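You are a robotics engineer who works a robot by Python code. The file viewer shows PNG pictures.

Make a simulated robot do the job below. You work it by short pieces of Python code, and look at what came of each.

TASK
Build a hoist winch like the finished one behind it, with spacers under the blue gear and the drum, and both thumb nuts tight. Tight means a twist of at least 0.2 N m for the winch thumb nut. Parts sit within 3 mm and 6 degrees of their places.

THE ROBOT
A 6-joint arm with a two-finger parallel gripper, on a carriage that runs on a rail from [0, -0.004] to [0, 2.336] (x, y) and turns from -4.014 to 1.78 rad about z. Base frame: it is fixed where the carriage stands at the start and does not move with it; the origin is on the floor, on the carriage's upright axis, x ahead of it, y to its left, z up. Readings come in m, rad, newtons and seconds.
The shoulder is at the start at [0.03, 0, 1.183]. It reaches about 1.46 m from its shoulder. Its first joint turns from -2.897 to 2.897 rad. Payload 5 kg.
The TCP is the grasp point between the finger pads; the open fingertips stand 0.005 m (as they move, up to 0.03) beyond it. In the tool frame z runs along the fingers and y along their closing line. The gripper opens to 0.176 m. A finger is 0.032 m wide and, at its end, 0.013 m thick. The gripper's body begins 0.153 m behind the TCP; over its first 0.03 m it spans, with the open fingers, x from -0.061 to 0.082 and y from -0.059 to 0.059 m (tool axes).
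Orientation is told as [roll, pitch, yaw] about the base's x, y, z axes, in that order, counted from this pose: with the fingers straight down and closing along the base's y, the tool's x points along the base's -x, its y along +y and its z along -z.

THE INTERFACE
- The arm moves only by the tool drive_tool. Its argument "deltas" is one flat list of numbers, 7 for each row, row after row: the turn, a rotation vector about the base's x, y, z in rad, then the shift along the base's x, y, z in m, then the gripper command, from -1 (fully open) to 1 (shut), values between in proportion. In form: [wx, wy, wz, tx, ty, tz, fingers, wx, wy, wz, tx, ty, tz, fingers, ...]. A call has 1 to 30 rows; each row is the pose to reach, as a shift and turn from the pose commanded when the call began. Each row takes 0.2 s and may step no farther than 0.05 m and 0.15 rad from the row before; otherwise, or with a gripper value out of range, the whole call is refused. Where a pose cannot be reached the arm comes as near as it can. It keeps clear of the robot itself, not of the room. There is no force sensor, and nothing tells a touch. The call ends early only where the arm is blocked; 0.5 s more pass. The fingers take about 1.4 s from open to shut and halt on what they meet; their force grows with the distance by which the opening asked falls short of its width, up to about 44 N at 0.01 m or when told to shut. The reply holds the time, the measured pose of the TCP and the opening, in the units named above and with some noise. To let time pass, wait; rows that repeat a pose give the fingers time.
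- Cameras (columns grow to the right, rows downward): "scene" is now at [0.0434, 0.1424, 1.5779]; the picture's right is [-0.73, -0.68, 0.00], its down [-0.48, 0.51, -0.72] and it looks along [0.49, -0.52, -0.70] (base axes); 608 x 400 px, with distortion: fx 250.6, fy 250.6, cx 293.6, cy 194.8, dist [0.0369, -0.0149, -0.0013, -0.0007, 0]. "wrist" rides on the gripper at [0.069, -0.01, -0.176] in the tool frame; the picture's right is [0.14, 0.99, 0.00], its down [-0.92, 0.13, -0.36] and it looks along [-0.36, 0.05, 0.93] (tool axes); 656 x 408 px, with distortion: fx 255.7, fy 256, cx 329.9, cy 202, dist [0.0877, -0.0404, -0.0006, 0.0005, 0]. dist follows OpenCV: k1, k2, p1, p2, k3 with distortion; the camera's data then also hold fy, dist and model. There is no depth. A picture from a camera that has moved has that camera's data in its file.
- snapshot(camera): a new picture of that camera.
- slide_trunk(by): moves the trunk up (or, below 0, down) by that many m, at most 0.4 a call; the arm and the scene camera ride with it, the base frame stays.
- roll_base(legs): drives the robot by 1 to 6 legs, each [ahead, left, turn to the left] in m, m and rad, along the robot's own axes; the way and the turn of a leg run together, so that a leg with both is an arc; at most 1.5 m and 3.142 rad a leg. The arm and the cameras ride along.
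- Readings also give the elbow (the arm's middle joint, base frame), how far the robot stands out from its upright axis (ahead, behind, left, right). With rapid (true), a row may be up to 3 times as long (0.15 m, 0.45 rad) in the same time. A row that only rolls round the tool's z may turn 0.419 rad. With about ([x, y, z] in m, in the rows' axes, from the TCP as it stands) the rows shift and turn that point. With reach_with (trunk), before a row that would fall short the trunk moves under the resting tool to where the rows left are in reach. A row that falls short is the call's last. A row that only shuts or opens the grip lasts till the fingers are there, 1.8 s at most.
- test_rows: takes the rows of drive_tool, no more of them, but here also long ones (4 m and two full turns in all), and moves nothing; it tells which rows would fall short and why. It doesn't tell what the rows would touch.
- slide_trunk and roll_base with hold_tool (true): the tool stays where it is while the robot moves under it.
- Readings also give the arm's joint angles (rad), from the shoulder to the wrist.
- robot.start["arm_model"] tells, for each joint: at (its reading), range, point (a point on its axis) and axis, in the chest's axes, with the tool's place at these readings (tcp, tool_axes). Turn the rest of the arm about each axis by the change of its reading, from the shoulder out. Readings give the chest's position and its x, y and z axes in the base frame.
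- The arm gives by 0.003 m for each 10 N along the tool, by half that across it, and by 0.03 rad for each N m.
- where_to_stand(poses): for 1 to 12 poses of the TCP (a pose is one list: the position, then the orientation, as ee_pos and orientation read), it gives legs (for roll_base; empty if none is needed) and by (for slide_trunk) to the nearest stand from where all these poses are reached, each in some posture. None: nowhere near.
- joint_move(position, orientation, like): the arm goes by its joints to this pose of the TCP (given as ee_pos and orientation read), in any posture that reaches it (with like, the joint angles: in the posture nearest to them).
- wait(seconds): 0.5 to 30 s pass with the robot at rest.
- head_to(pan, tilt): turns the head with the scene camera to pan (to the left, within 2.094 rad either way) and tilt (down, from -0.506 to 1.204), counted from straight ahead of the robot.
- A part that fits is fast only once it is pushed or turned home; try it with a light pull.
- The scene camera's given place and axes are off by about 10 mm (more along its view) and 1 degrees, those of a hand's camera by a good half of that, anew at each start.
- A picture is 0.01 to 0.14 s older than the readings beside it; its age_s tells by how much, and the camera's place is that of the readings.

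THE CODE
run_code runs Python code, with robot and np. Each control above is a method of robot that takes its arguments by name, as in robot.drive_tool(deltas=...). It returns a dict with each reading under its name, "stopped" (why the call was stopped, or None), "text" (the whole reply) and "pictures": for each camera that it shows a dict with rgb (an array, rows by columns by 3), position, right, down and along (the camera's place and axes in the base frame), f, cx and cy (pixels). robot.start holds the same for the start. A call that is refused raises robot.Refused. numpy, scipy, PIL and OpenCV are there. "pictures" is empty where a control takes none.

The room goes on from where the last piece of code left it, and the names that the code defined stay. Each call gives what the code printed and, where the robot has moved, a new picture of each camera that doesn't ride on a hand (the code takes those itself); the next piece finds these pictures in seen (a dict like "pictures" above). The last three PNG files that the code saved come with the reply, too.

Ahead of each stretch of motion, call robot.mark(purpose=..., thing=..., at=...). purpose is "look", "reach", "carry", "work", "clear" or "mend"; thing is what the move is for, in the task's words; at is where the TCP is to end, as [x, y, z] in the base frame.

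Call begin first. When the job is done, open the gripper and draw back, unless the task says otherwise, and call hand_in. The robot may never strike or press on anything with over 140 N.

Request:
begin()

```text
The code runs in /workdir/runs/start0.
time: 0.0
ee_pos: [0.4118, -0.3242, 1.0454]
orientation: [0.0, 0.0, 0.0]
grip_width: 0.1759
joint angles: [0.705, 0.335, 0.0, 2.358, 0.0, 0.449, -0.705]
elbow: [0.2262, -0.167, 1.7809]
trunk travel left (down, up): [-0.15, 0.2]
robot x, y, heading: [0.0001, 0.0035, 0.001]
stands out: [0.483, 0.247, 2.566, 0.444]
chest position: [-0.0007, 0.0005, 1.1829]
chest axes: [[1.0, 0.0, 0.0], [0.0, 1.0, 0.0], [0.0, 0.0, 1.0]]
head pan, tilt: [-0.819, 0.77]
at 0 s; pictures: scene
```

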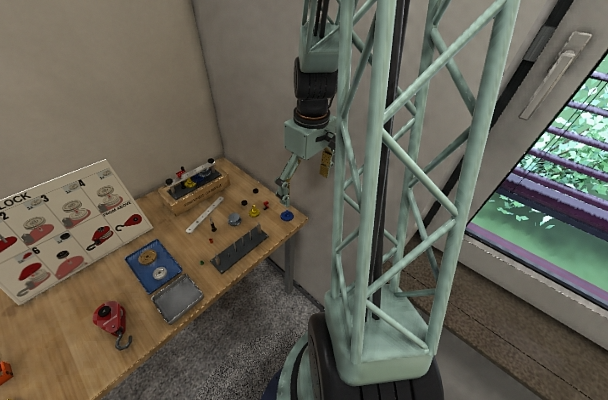

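```python
import numpy as np, cv2
from PIL import Image
s=robot.start
for k,v in s.items():
    if k!='pictures': print(k, v)
for k,v in s['pictures'].items():
    print(k,{a:b for a,b in v.items() if a!='rgb'})
r=robot.snapshot(camera='wrist')
print(r['text'])
for k,v in r['pictures'].items():
    print(k,{a:b for a,b in v.items() if a!='rgb'})
    Image.fromarray(v['rgb']).resize((1312,816),Image.LANCZOS).save('w0.png')
im=s['pictures']['scene']['rgb']
Image.fromarray(im[120:400,0:330]).resize((1320,1120),Image.LANCZOS).save('s0.png')
```

```text
stopped None
text time: 0.0
ee_pos: [0.4118, -0.3242, 1.0454]
orientation: [0.0, 0.0, 0.0]
grip_width: 0.1759
joint angles: [0.705, 0.335, 0.0, 2.358, 0.0, 0.449, -0.705]
elbow: [0.2262, -0.167, 1.7809]
trunk travel left (down, up): [-0.15, 0.2]
robot x, y, heading: [0.0001, 0.0035, 0.001]
stands out: [0.483, 0.247, 2.566, 0.444]
chest position: [-0.0007, 0.0005, 1.1829]
chest axes: [[1.0, 0.0, 0.0], [0.0, 1.0, 0.0], [0.0, 0.0, 1.0]]
head pan, tilt: [-0.819, 0.77]
time 0.0
ee_pos [0.4118, -0.3242, 1.0454]
orientation [0.0, 0.0, 0.0]
grip_width 0.1759
joint angles [0.705, 0.335, 0.0, 2.358, 0.0, 0.449, -0.705]
elbow [0.2262, -0.167, 1.7809]
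trunk travel left (down, up) [-0.15, 0.2]
robot x, y, heading [0.0001, 0.0035, 0.001]
stands out [0.483, 0.247, 2.566, 0.444]
chest position [-0.0007, 0.0005, 1.1829]
chest axes [[1.0, 0.0, 0.0], [0.0, 1.0, 0.0], [0.0, 0.0, 1.0]]
head pan, tilt [-0.819, 0.77]
arm_model {'at': [0.70511, 0.33475, 0.0, 2.35794, -0.00017, 0.4489, -0.70494], 'range': [[-2.86234, 2.86234], [-1.46608, 2.05949], [0.0, 0.0], [0.03491, 2.56563], [-2.86234, 2.86234], [-2.00713, 2.00713], [-3.00197, 3.00197]], 'point': [[0.03, 0.0, -0.178], [0.03, 0.0, 0.0], [0.0788, -0.0415, 0.1841], [0.2249, -0.1659, 0.5987], [0.3055, -0.2345, 0.4826], [0.4112, -0.3245, 0.1945], [0.4112, -0.3245, 0.1245]], 'axis': [[0.0, 0.0, -1.0], [0.6481, 0.7615, 0.0], [0.0, 0.0, 0.0], [0.6481, 0.7615, 0.0], [0.3304, -0.2812, -0.901], [0.648, 0.7617, -0.0001], [-0.0001, -0.0001, -1.0]], 'slides': [False, False, False, False, False, False, False], 'tcp': [0.4112, -0.3245, -0.1385], 'tool_axes': [[-1.0, -0.0001, 0.0001], [-0.0001, 1.0, -0.0001], [-0.0001, -0.0001, -1.0]]}
scene {'position': array([0.0434, 0.1424, 1.5779]), 'right': array([-0.7302, -0.6832,  0.    ]), 'down': array([-0.4753,  0.508 , -0.7184]), 'along': array([ 0.4908, -0.5246, -0.6957]), 'f': 250.6, 'cx': 293.6, 'cy': 194.8, 'fy': 250.6, 'dist': array([ 0.0369, -0.0149, -0.0013, -0.0007,  0.    ]), 'model': 'radial', 'age_s': 0.046}
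wrist {'position': array([ 0.3426, -0.3328,  1.2204]), 'right': array([-1.382e-01,  9.904e-01, -3.000e-04]), 'down': array([0.9232, 0.1289, 0.3621]), 'along': array([ 0.3588,  0.0499, -0.9321]), 'f': 255.7, 'cx': 329.9, 'cy': 202.0, 'fy': 256.0, 'dist': array([ 0.0877, -0.0404, -0.0006,  0.0005,  0.    ]), 'model': 'radial', 'age_s': 0.028}
taken
wrist {'position': array([ 0.3426, -0.3328,  1.2204]), 'right': array([-1.382e-01,  9.904e-01, -3.000e-04]), 'down': array([0.9232, 0.1289, 0.3621]), 'along': array([ 0.3588,  0.0499, -0.9321]), 'f': 255.7, 'cx': 329.9, 'cy': 202.0, 'fy': 256.0, 'dist': array([ 0.0877, -0.0404, -0.0006,  0.0005,  0.    ]), 'model': 'radial', 'age_s': 0.028}
at 0 s; pictures: w0.png, s0.png
```

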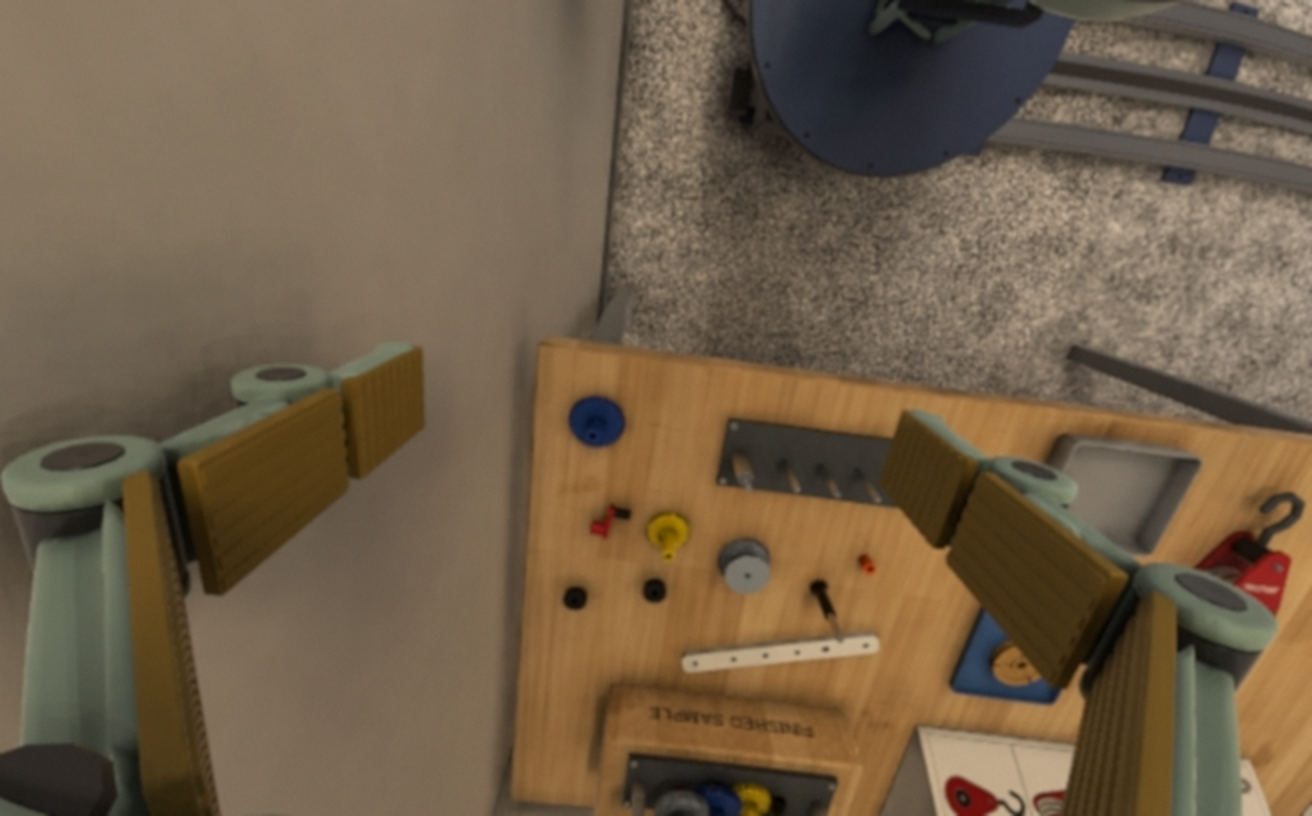

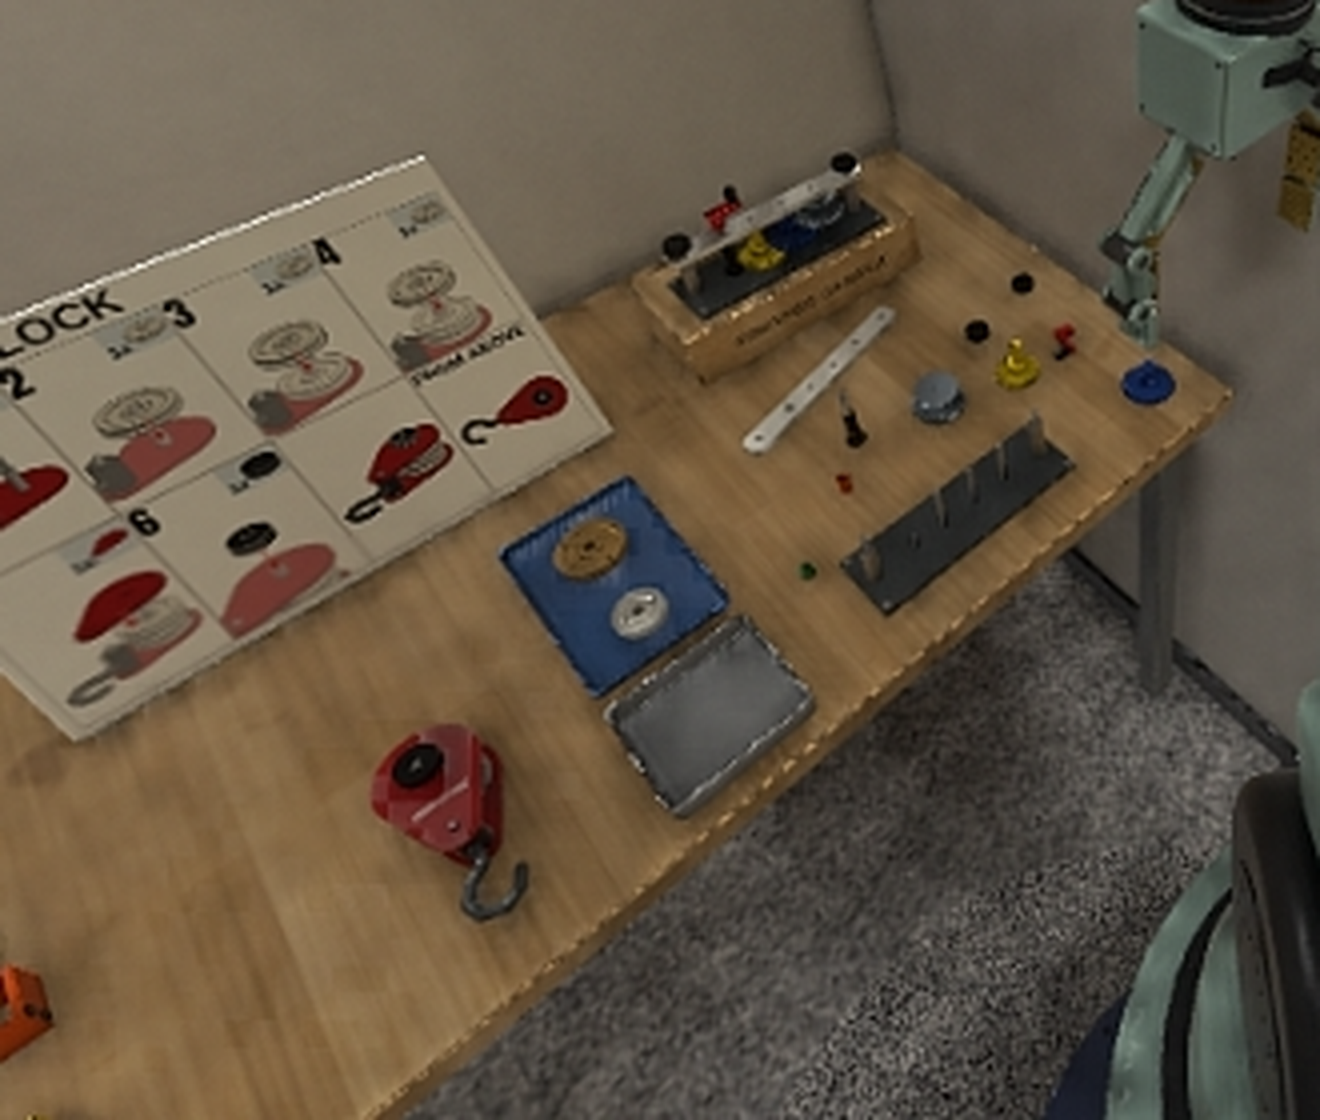

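```python
src = r'''
import numpy as np, cv2, pickle, time
from PIL import Image, ImageDraw
from scipy.spatial.transform import Rotation as Rot
from scipy.optimize import least_squares
def camR(p): return np.array([p['right'],p['down'],p['along']],float).T
def K(p): return np.array([[p['f'],0,p['cx']],[0,p['fy'],p['cy']],[0,0,1.]])
def ray(p,uv):
    uv=np.array(uv,float).reshape(-1,1,2)
    n=cv2.undistortPointsIter(uv,K(p),np.array(p['dist'],float),None,None,(3,50,1e-10)).reshape(-1,2)
    d=np.c_[n,np.ones(len(n))]@camR(p).T
    return d/np.linalg.norm(d,axis=1,keepdims=True)
def proj(p,X):
    X=np.array(X,float).reshape(-1,3)
    c=(X-np.array(p['position']))@camR(p)
    x=c[:,0]/c[:,2];y=c[:,1]/c[:,2];r2=x*x+y*y
    k1,k2,p1,p2,k3=p['dist']
    f=1+k1*r2+k2*r2*r2+k3*r2**3
    xd=x*f+2*p1*x*y+p2*(r2+2*x*x); yd=y*f+p1*(r2+2*y*y)+2*p2*x*y
    return np.c_[p['f']*xd+p['cx'],p['fy']*yd+p['cy']]
def onz(p,uv,z):
    d=ray(p,uv);o=np.array(p['position'])
    return o+d*((z-o[2])/d[:,2])[:,None]
def tri(obs):
    A=np.zeros((3,3));b=np.zeros(3)
    for p,uv in obs:
        d=ray(p,uv)[0];M=np.eye(3)-np.outer(d,d);A+=M;b+=M@np.array(p['position'])
    X=np.linalg.solve(A,b)
    return X,[np.round(proj(p,X)[0]-np.array(uv),1) for p,uv in obs]
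def crop(p,box,sc,name,grid=10,pts=None,gain=1.0,gamma=1.0):
    im=p['rgb'] if isinstance(p,dict) else p
    x0,y0,x1,y1=box
    a=np.clip(im[y0:y1,x0:x1].astype(np.float32)*gain,0,255)
    a=255*(a/255)**gamma
    a=cv2.resize(a,None,fx=sc,fy=sc,interpolation=cv2.INTER_CUBIC)
    I=Image.fromarray(np.clip(a,0,255).astype(np.uint8));D=ImageDraw.Draw(I)
    if grid:
        for x in range((x0+grid-1)//grid*grid,x1,grid):
            X=(x-x0+.5)*sc;D.line([X,0,X,8],fill=(0,255,255));D.text((X+2,8),str(x),fill=(0,255,255))
            for y in range((y0+grid-1)//grid*grid,y1,grid):
                Y=(y-y0+.5)*sc;D.point([X,Y],fill=(0,255,255));D.point([X+1,Y],fill=(0,255,255))
        for y in range((y0+grid-1)//grid*grid,y1,grid):
            Y=(y-y0+.5)*sc;D.line([0,Y,8,Y],fill=(0,255,255));D.text((10,Y-5),str(y),fill=(0,255,255))
    if pts is not None:
        for u,v in np.array(pts).reshape(-1,2):
            X=(u-x0+.5)*sc;Y=(v-y0+.5)*sc;D.ellipse([X-1.2,Y-1.2,X+1.2,Y+1.2],fill=(255,0,255))
    if name: I.save(name)
    return I
'''
open('h.py','w').write(src); exec(src)
def snap(cam='wrist',n=6):
    ps=[];rs=[]
    for i in range(n):
        r=robot.snapshot(camera=cam);ps.append(r['pictures'][cam]);rs.append(r)
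    p=dict(ps[-1]);p['rgb']=np.mean([q['rgb'].astype(np.float32) for q in ps],0)
    for k in ('position','right','down','along'): p[k]=np.mean([q[k] for q in ps],0)
    p['n']=n
    p['keys']=list(rs[-1].keys())
    return p
W0=snap('wrist');S0=snap('scene')
print(W0['keys'])
print(robot.snapshot(camera='wrist')['text'])
crop(W0,(260,160,480,408),5,'a.png',grid=20)
crop(S0,(150,145,320,285),8,'b.png',grid=10)
```

```text
['stopped', 'text', 'taken', 'pictures']
taken
at 0 s; pictures: a.png, b.png
```

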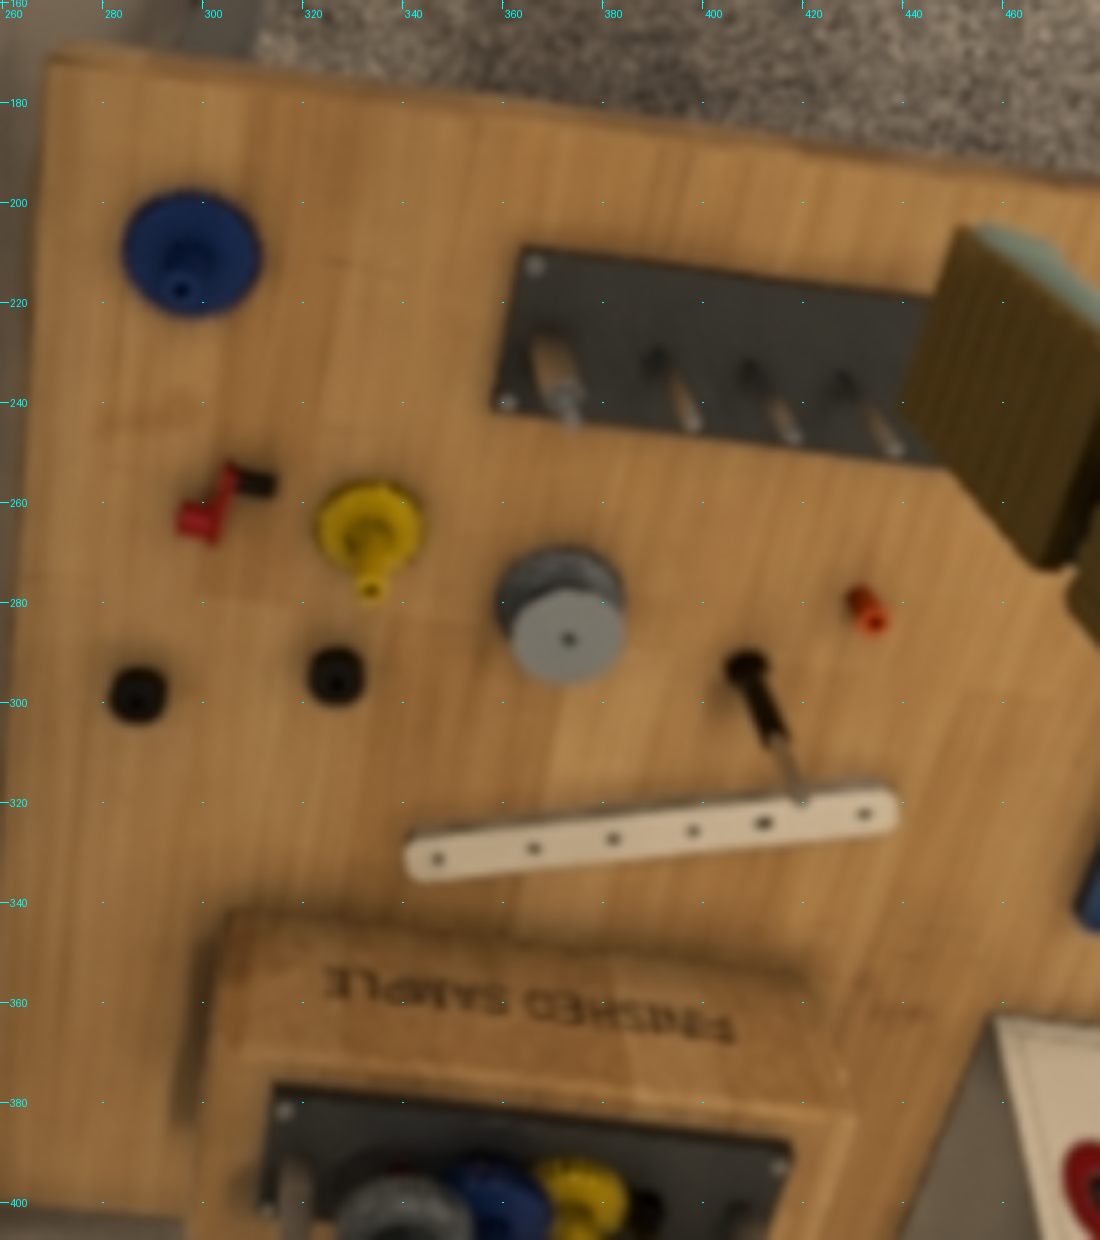

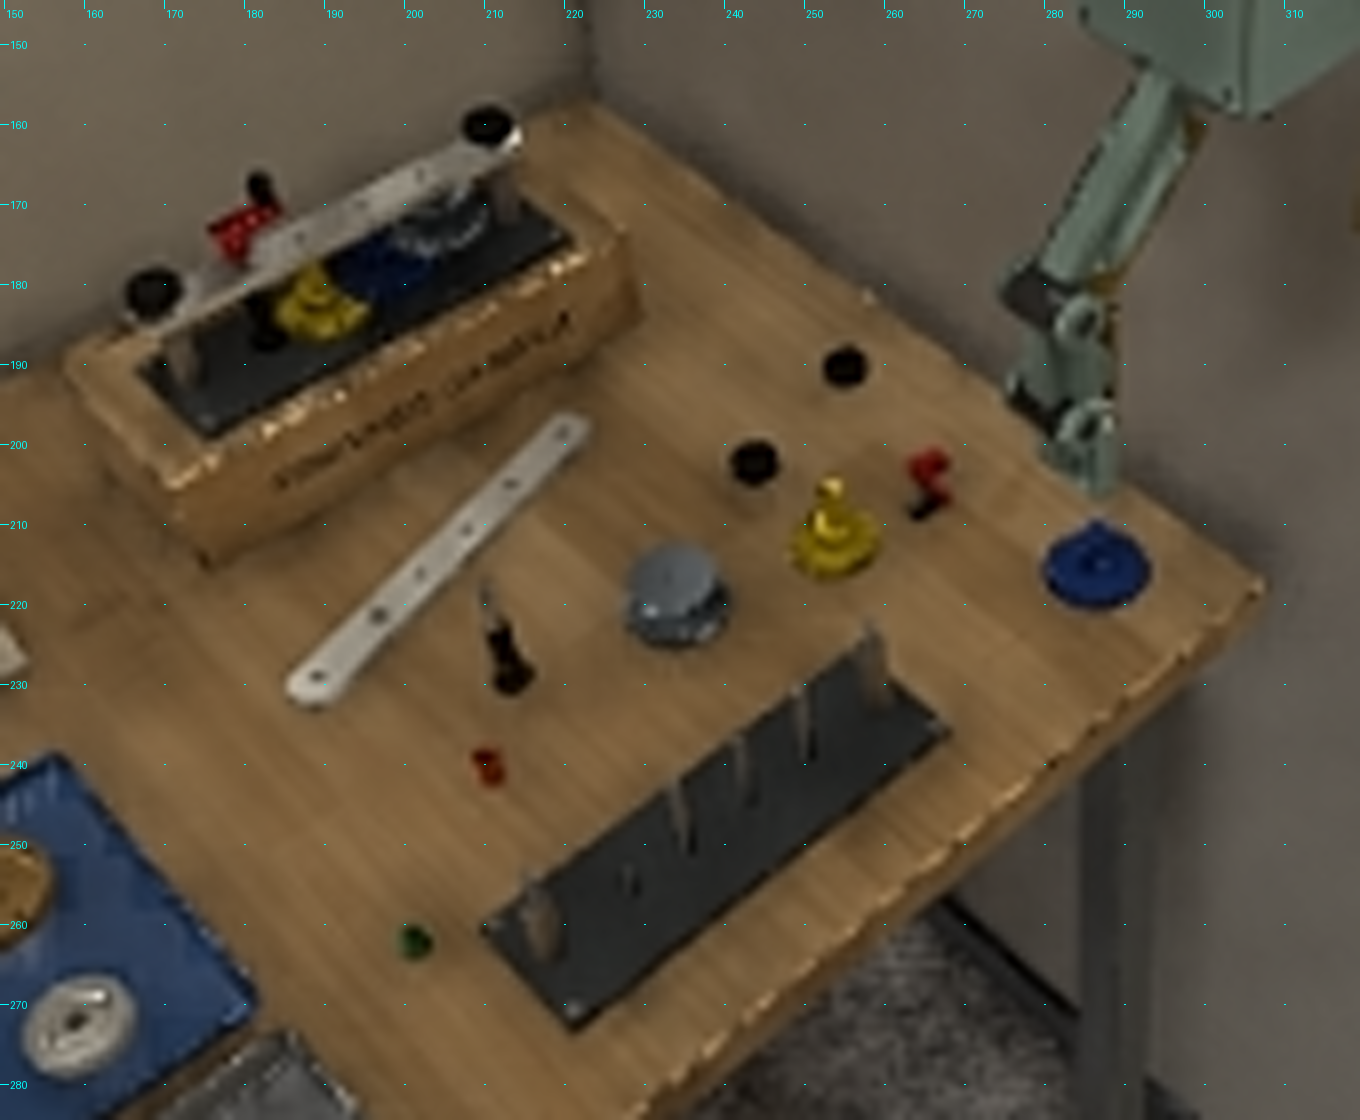

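```python
def wa(x,y): return (260+x/5-.5,160+y/5-.5)
def sb(x,y): return (150+x/8-.5,145+y/8-.5)
pairs={'barA':((438,859),(563,433)),'bar2':((534,848),(511,484)),'bar3':((614,839),(467,530)),'bar4':((693,831),(421,574)),'bar5':((764,823),(379,615)),'barB':((864,814),(318,677)),
'corner':((47,55),(1266,583)),'plate_c':((523,246),(951,734)),'drumtop':((568,639),(671,578)),'yeltop':((370,590),(832,486)),'bluetop':((181,290),(1097,530)),'nut1':((137,698),(845,364)),'nut2':((337,680),(755,460)),'red':((875,622),(486,757)),'shafttop':((803,800),(484,582)),'stud':((573,424),(870,625)),'pin1':((694,428),(799,692)),'pin2':((794,439),(738,738)),'pin3':((896,451),(672,785)),'crankhub':((197,520),(928,463))}
for k,(a,b) in pairs.items():
    X,e=tri([(W0,wa(*a)),(S0,sb(*b))]);print(k,X.round(4),e)
```

```text
barA [ 0.8451 -0.2225  0.7587] [array([-0.3,  2.4]), array([0.5, 0.9])]
bar2 [ 0.8315 -0.1789  0.7594] [array([-0.2,  2.5]), array([0.6, 1. ])]
bar3 [ 0.8199 -0.1429  0.7593] [array([-0.1,  2.3]), array([0.6, 0.9])]
bar4 [ 0.8089 -0.1081  0.7604] [array([-0. ,  2.5]), array([0.7, 1. ])]
bar5 [ 0.7987 -0.0774  0.7614] [array([0. , 2.7]), array([0.7, 1.1])]
barB [ 0.785  -0.0344  0.7619] [array([0.1, 2.5]), array([0.7, 1. ])]
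corner [ 0.4848 -0.4286  0.7419] [array([1.3, 3.1]), array([1.3, 0.4])]
plate_c [ 0.5331 -0.2366  0.7489] [array([0.3, 2.1]), array([0.8, 0.6])]
drumtop [ 0.6975 -0.191   0.7765] [array([-0. ,  2.1]), array([0.6, 0.8])]
yeltop [ 0.6694 -0.2803  0.7977] [array([-0.1,  2.5]), array([0.7, 0.8])]
bluetop [ 0.5573 -0.368   0.7784] [array([0.3, 2.2]), array([0.8, 0.5])]
nut1 [ 0.7721 -0.3717  0.758 ] [array([-0.4,  2.5]), array([0.6, 0.9])]
nut2 [ 0.7471 -0.2837  0.7603] [array([-0.2,  2.2]), array([0.6, 0.8])]
red [ 0.6748 -0.0626  0.7699] [array([0.2, 2.4]), array([0.8, 0.9])]
shafttop [ 0.7156 -0.1043  0.8315] [array([0.1, 2.7]), array([0.7, 1. ])]
stud [ 0.5692 -0.2211  0.8196] [array([0.1, 1.5]), array([0.5, 0.5])]
pin1 [ 0.569  -0.175   0.8109] [array([0.1, 1.4]), array([0.5, 0.4])]
pin2 [ 0.5685 -0.1383  0.8111] [array([0.2, 1.6]), array([0.5, 0.5])]
pin3 [ 0.5684 -0.101   0.8118] [array([0.2, 1.9]), array([0.7, 0.7])]
crankhub [ 0.6785 -0.3538  0.7531] [array([-0.1,  2.6]), array([0.8, 0.9])]
at 0 s; pictures: none, as the robot has not moved
```

```python
for k,(a,b) in {'splA':((272,1081),(575,236)),'splB':((793,1141),(211,438)),'plinthA':((235,1052),(622,236)),'plinthB':((855,1115),(172,487))}.items():
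    X,e=tri([(W0,wa(*a)),(S0,sb(*b))]);print(k,X.round(4),e)
print('wall/floor',onz(W0,[(313,20),(303,140)],0))
print('green',onz(S0,[sb(414,942)],0.752), 'post2',onz(S0,[sb(528,878)],0.82),'hole',onz(S0,[sb(630,878)],0.752))
for n,uv in (('nutL',(153,290)),('nutR',(487,125))): print(n,onz(S0,[sb(*uv)],0.88))
src2=r'''
R0=np.array([[-1.,0,0],[0,1,0],[0,0,-1]])
def Rof(rpy): return Rot.from_euler('xyz',rpy).as_matrix()@R0
def rpyof(R): return Rot.from_matrix(R@R0.T).as_euler('xyz')
def Ry(deg): return Rof([0,0,np.radians(deg)])
def gcmd(w): return float(np.clip(1-2*w/0.176,-1,1))
def mj(s): return s*s*(3-2*s)
def plan(wps,v=0.18,w=0.55,blend=0.03,minrows=2,gspan=(0.0,0.8)):
    """wps: list of (pos,R,width); smooth path from the commanded pose"""
    P=[C['p']]+[np.array(a[0],float) for a in wps]
    Rs=[C['R']]+[a[1] for a in wps]; G=[C['w']]+[a[2] for a in wps]
    T=[0]
    for i in range(len(wps)):
        ang=np.linalg.norm(Rot.from_matrix(Rs[i+1]@Rs[i].T).as_rotvec())
        vv=wps[i][3] if len(wps[i])>3 else v
        T.append(T[-1]+max(np.linalg.norm(P[i+1]-P[i])/vv,ang/w,abs(G[i+1]-G[i])/0.12,1e-3))
    T=np.array(T)
    def at(t):
        t=min(max(t,0),T[-1]);i=min(np.searchsorted(T,t,side='right')-1,len(wps)-1);s=(t-T[i])/(T[i+1]-T[i])
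        rv=Rot.from_matrix(Rs[i+1]@Rs[i].T).as_rotvec()
        return P[i]+s*(P[i+1]-P[i]),Rot.from_rotvec(rv*s).as_matrix()@Rs[i],G[i]+s*(G[i+1]-G[i])
    ta=min(0.5,T[-1]); tot=T[-1]+ta
    n=max(minrows,int(np.ceil(tot/0.2)))
    def prog(t):
        if t<ta: return t*t/(2*ta)
        if t>tot-ta: return T[-1]-(tot-t)**2/(2*ta)
        return t-ta/2
    return [at(prog(tot*(k+1)/n)) for k in range(n)]
def rows_of(poses):
    out=[]
    for p,R,w in poses:
        out+=list(Rot.from_matrix(R@C['R'].T).as_rotvec())+list(p-C['p'])+[gcmd(w)]
    return [float(x) for x in out]
def run(poses,quiet=False,**kw):
    r=None
    while poses:
        k=len(poses) if len(poses)<=30 else min(30,(len(poses)+1)//2)
        ch,poses=poses[:k],poses[k:]
        r=robot.drive_tool(deltas=rows_of(ch),**kw)
        C['p'],C['R'],C['w']=ch[-1][0].copy(),ch[-1][1].copy(),ch[-1][2]
        LOG.append((r['time'],C['p'].copy(),C['R'].copy(),C['w'],r['ee_pos'],r['orientation'],r['grip_width'],r['joint angles']))
        C['r']=r
        if r['stopped']:
            print('STOPPED',r['stopped']);print(r['text']);raise RuntimeError('stopped')
    if not quiet: rep(r)
    return r
def rep(r):
    e=np.array(r['ee_pos'])-C['p'];er=Rot.from_matrix(Rof(r['orientation'])@C['R'].T).as_rotvec()
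    print('t',r['time'],'pos',r['ee_pos'],'ori',r['orientation'],'w',r['grip_width'],'err mm',(e*1e3).round(1),'mrad',(er*1e3).round(1),'q',r['joint angles'],'chest',r['chest position'])
def go(*wps,**kw): 
    return run(plan(list(wps),**kw))
def test(*wps,**kw):
    ps=plan(list(wps),**kw);k=max(1,int(np.ceil(len(ps)/30)));ps=ps[::-1][::k][::-1]
    return robot.test_rows(deltas=rows_of(ps))['text']
'''
open('m.py','w').write(src2);exec(src2)
C={'p':np.array([0.4118,-0.3242,1.0454]),'R':R0.copy(),'w':0.176};LOG=[]
for i in range(4):
    p=robot.snapshot(camera='wrist');print(p['taken'],p['pictures']['wrist']['position'],p['pictures']['wrist']['along'])
print(test(([0.74,-0.23,0.92],R0,0.176)))
```

```text
splA [ 0.9081 -0.2912  0.8259] [array([-0.9,  3.4]), array([0.5, 1.3])]
splB [ 0.8998 -0.0628  0.8327] [array([-0.2,  3.2]), array([0.6, 1.3])]
plinthA [ 0.887  -0.3091  0.8287] [array([-0.7,  2.8]), array([0.4, 1. ])]
plinthB [ 0.8916 -0.0342  0.824 ] [array([-0.1,  3.1]), array([0.6, 1.3])]
wall/floor [[ 0.06651084 -0.43851866  0.        ]
 [ 0.52346163 -0.43424939  0.        ]]
green [[0.630102   0.01341553 0.752     ]] post2 [[ 0.57312193 -0.02647031  0.82      ]] hole [[ 0.58538805 -0.07431099  0.752     ]]
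nutL [[ 0.97727182 -0.08645739  0.88      ]]
nutR [[ 0.97554738 -0.28877573  0.88      ]]
 [ 0.3426 -0.3328  1.2204] [ 0.3588  0.0499 -0.9321]
 [ 0.3426 -0.3328  1.2204] [ 0.3588  0.0499 -0.9321]
 [ 0.3426 -0.3328  1.2204] [ 0.3588  0.0499 -0.9321]
 [ 0.3426 -0.3328  1.2204] [ 0.3588  0.0499 -0.9321]
every row is in reach
at 0 s; pictures: scene
```

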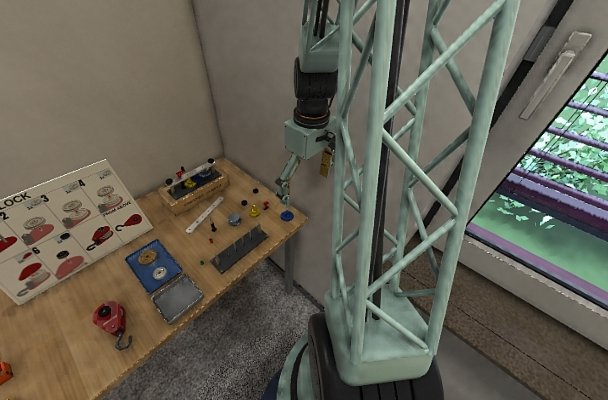

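```python
robot.mark(purpose='look',thing='finished winch and loose parts',at=[0.785,-0.20,0.885])
r=go(([0.785,-0.20,0.885],R0,0.176),v=0.22)
print(r['text'])
W1=snap('wrist');W1['r']=r
crop(W1,(0,0,656,408),2,'a.png',grid=50)
print({k:v for k,v in W1.items() if k not in('rgb','r')})
```

```text
t 3.0 pos [0.7852, -0.2022, 0.8836] ori [-0.002, 0.007, 0.0] w 0.1759 err mm [ 0.2 -2.2 -1.4] mrad [-2.  7.  0.] q [0.26, 0.815, 0.0, 1.785, -0.007, 0.548, -0.255] chest [-0.0006, 0.0005, 1.1829]
time: 3.0
ee_pos: [0.7852, -0.2022, 0.8836]
orientation: [-0.002, 0.007, 0.0]
grip_width: 0.1759
joint angles: [0.26, 0.815, 0.0, 1.785, -0.007, 0.548, -0.255]
elbow: [0.5188, -0.1294, 1.5969]
joints allow a turn about the tool's z of: [3.142, -2.618]
trunk travel left (down, up): [-0.15, 0.2]
robot x, y, heading: [0.0001, 0.0035, 0.001]
stands out: [0.854, 0.247, 2.566, 0.322]
chest position: [-0.0006, 0.0005, 1.1829]
chest axes: [[1.0, 0.0, -0.0001], [0.0, 1.0, 0.0], [0.0001, 0.0, 1.0]]
head pan, tilt: [-0.819, 0.77]
{'position': array([ 0.718 , -0.2103,  1.0604]), 'right': array([-0.1379,  0.9905, -0.002 ]), 'down': array([0.9256, 0.1296, 0.3557]), 'along': array([ 0.3525,  0.0473, -0.9346]), 'f': 255.7, 'cx': 329.9, 'cy': 202.0, 'fy': 256.0, 'dist': array([ 0.0877, -0.0404, -0.0006,  0.0005,  0.    ]), 'model': 'radial', 'age_s': 0.032, 'n': 6, 'keys': ['stopped', 'text', 'taken', 'pictures']}
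at 3 s; pictures: scene, a.png
```

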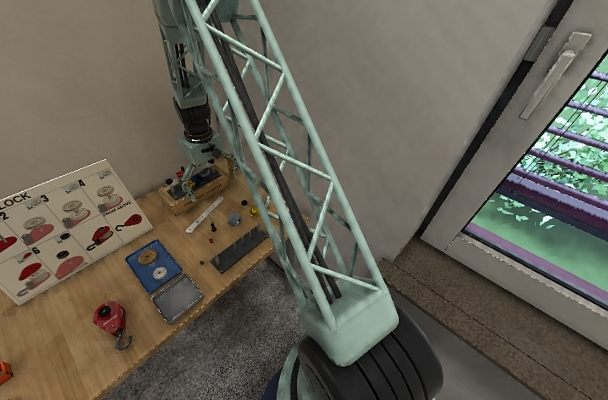

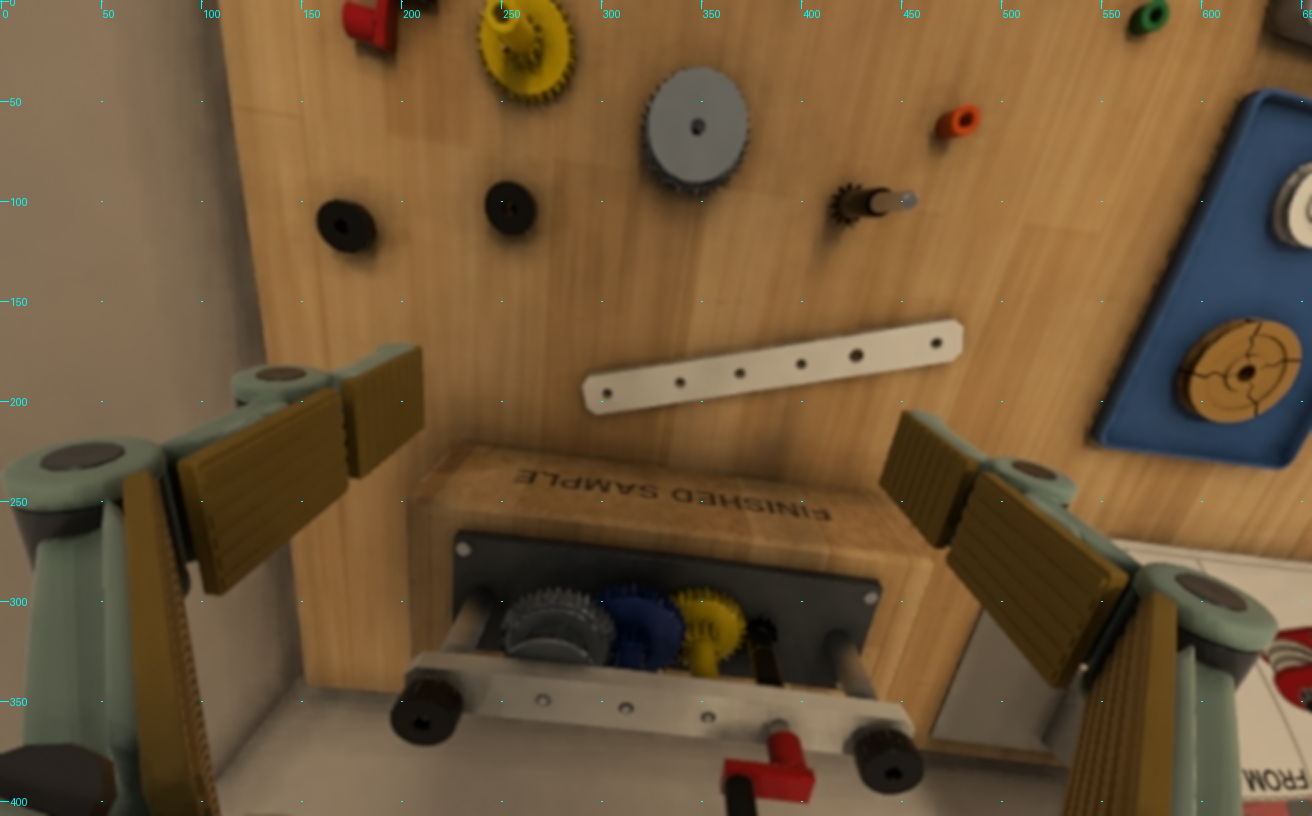

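```python
W1=snap('wrist',16);W1['r']=r
S1=snap('scene',6)
crop(W1,(185,255,475,408),5,'a.png',grid=20,gamma=0.65)
crop(W1,(140,0,390,140),6,'b.png',grid=20,gamma=0.7)
crop(W1,(390,0,600,140),7,'c.png',grid=20,gamma=0.7)
```

```text
at 3 s; pictures: a.png, b.png, c.png
```

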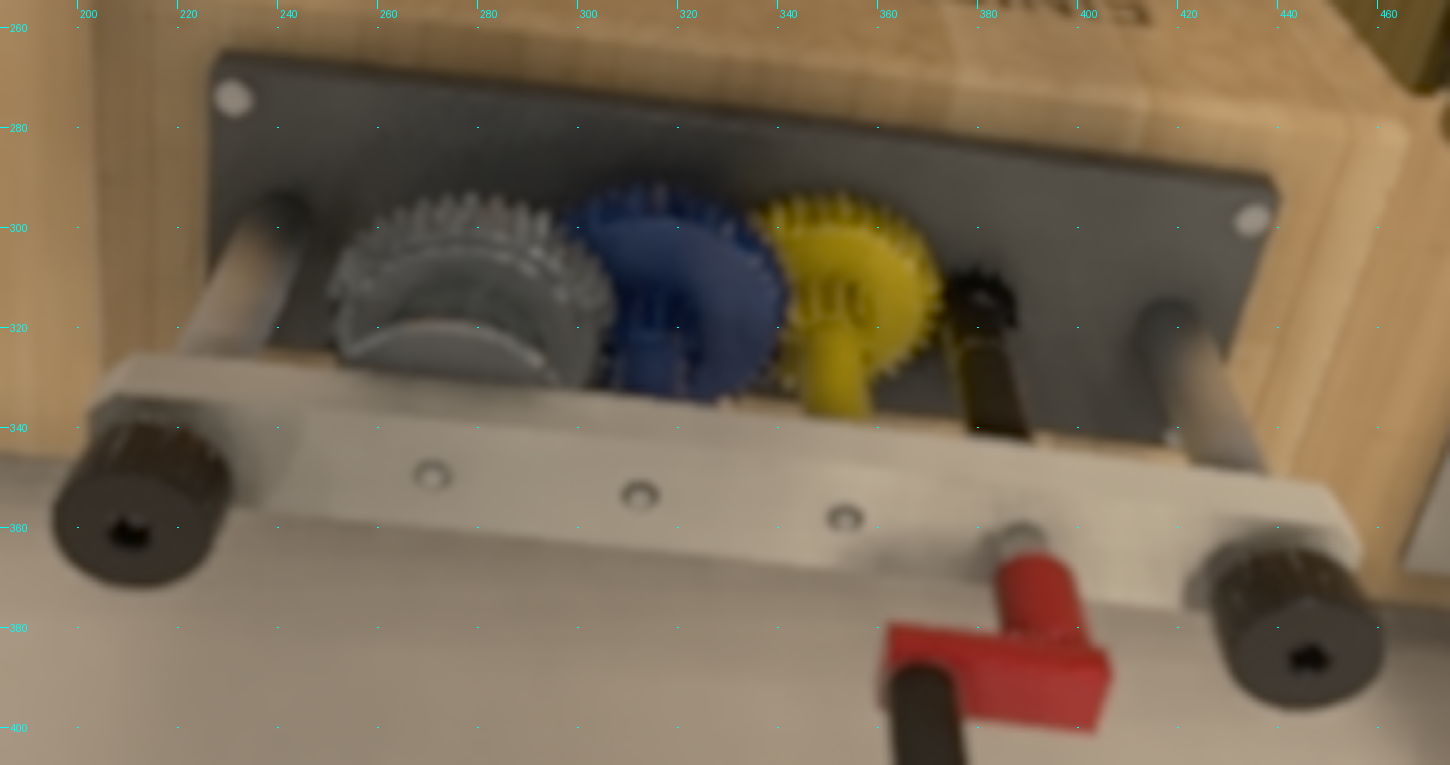

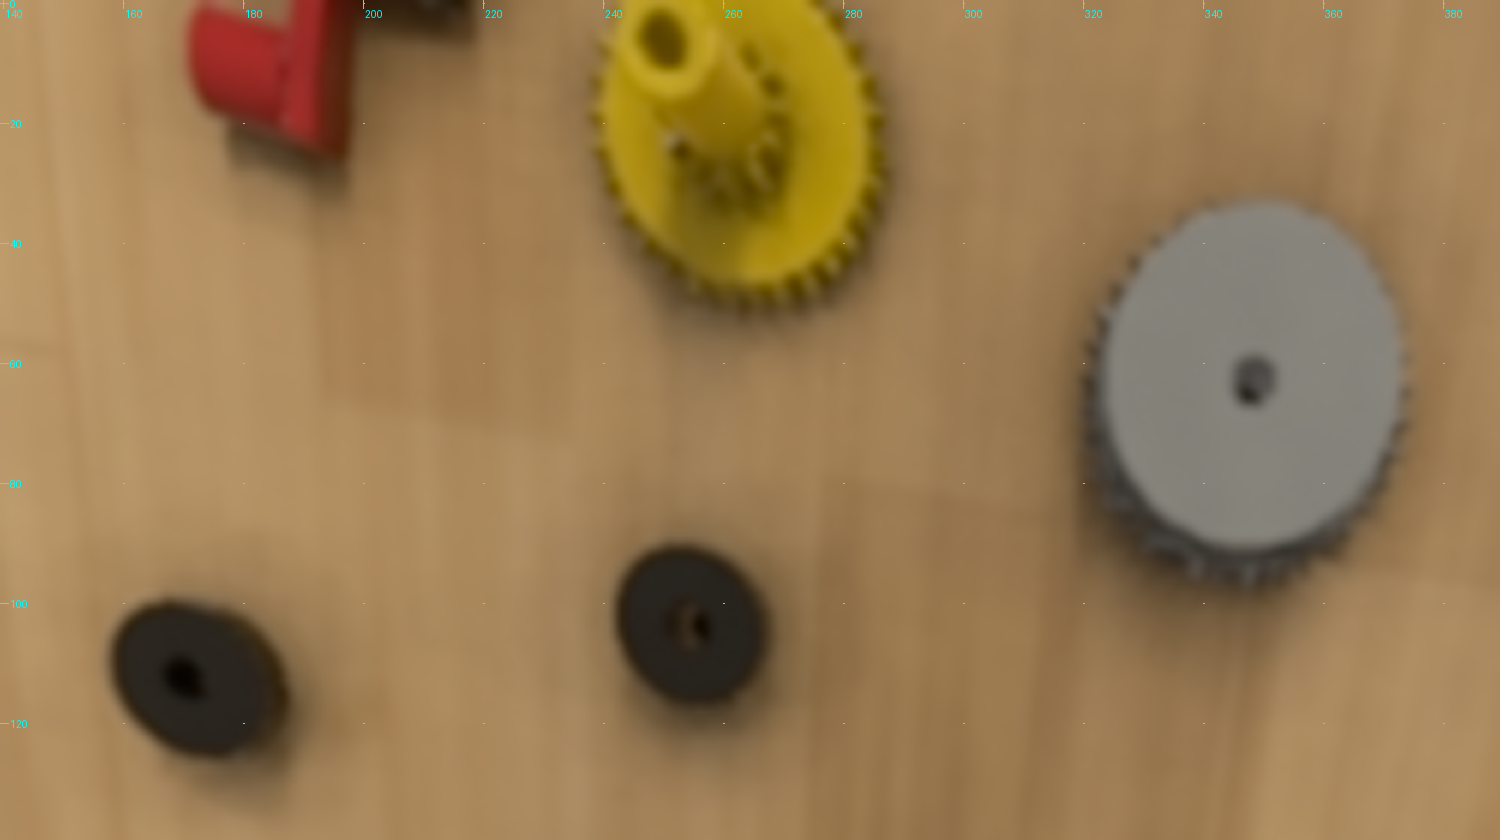

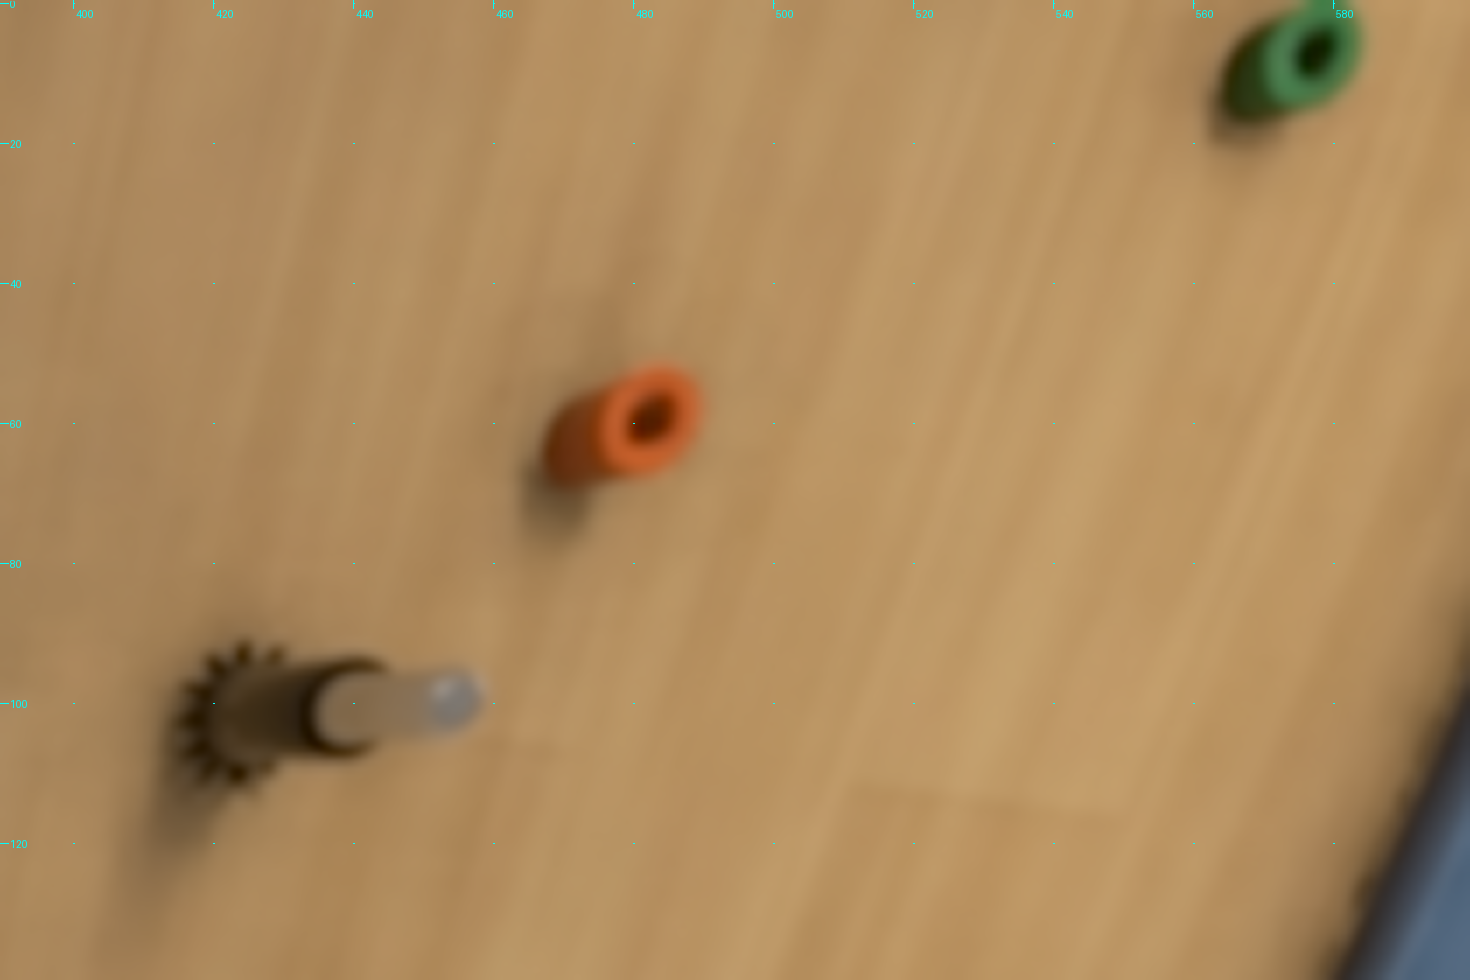

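```python
robot.mark(purpose='reach',thing='green spacer',at=[0.63,0.013,0.78])
r=go(([0.605,-0.005,0.885],Ry(-90),0.125),v=0.2,w=0.65)
W2=snap('wrist',12);W2['r']=r
S2=snap('scene',6)
crop(W2,(0,0,656,408),2,'a.png',grid=50)
print({k:v for k,v in W2.items() if k not in('rgb','r')})
```

```text
t 6.5 pos [0.605, -0.0059, 0.8844] ori [0.003, -0.002, -1.573] w 0.1257 err mm [ 0.  -0.9 -0.6] mrad [-2.  -3.  -2.2] q [0.007, 0.66, 0.0, 2.274, -0.01, 0.204, 1.574] chest [-0.0006, 0.0005, 1.1829]
{'position': array([0.5965, 0.0654, 1.061 ]), 'right': array([0.9906, 0.137 , 0.0021]), 'down': array([ 0.1269, -0.9228,  0.3639]), 'along': array([ 0.0518, -0.3601, -0.9315]), 'f': 255.7, 'cx': 329.9, 'cy': 202.0, 'fy': 256.0, 'dist': array([ 0.0877, -0.0404, -0.0006,  0.0005,  0.    ]), 'model': 'radial', 'age_s': 0.029, 'n': 12, 'keys': ['stopped', 'text', 'taken', 'pictures']}
at 6 s; pictures: scene, a.png
```

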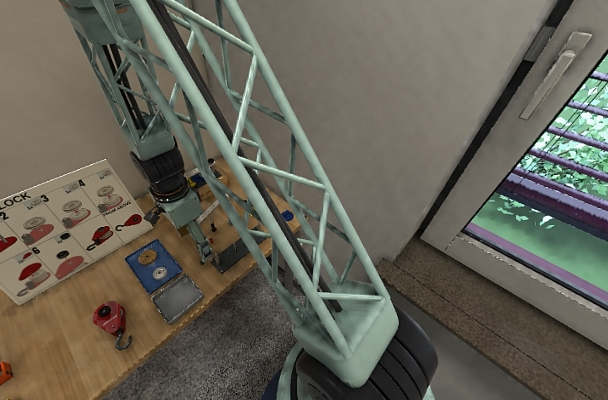

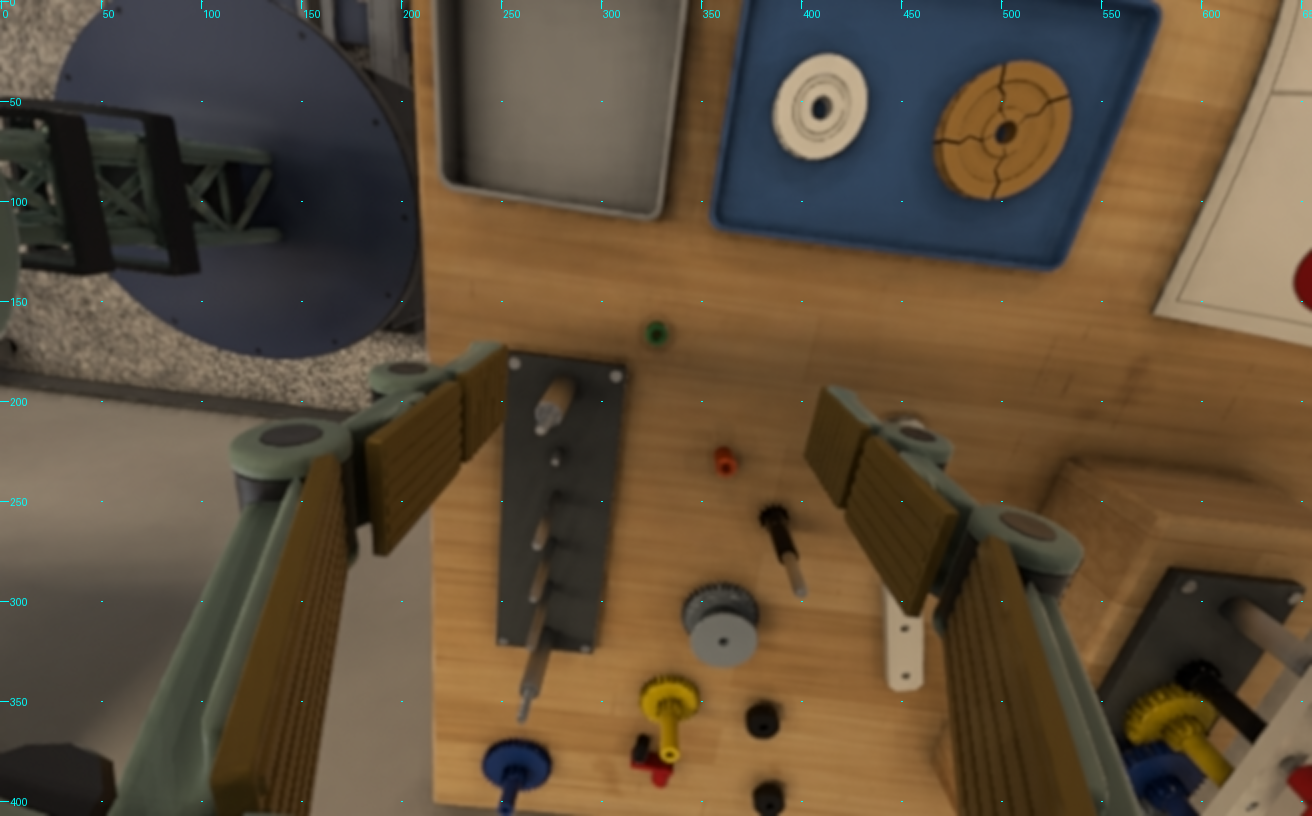

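```python
crop(W2,(230,145,420,305),7,'a.png',grid=20,gamma=0.7)
crop(W2,(230,280,480,408),6,'b.png',grid=20,gamma=0.7)
crop(W1,(280,140,500,220),7,'c.png',grid=20,gamma=1)
```

```text
at 6 s; pictures: a.png, b.png, c.png
```

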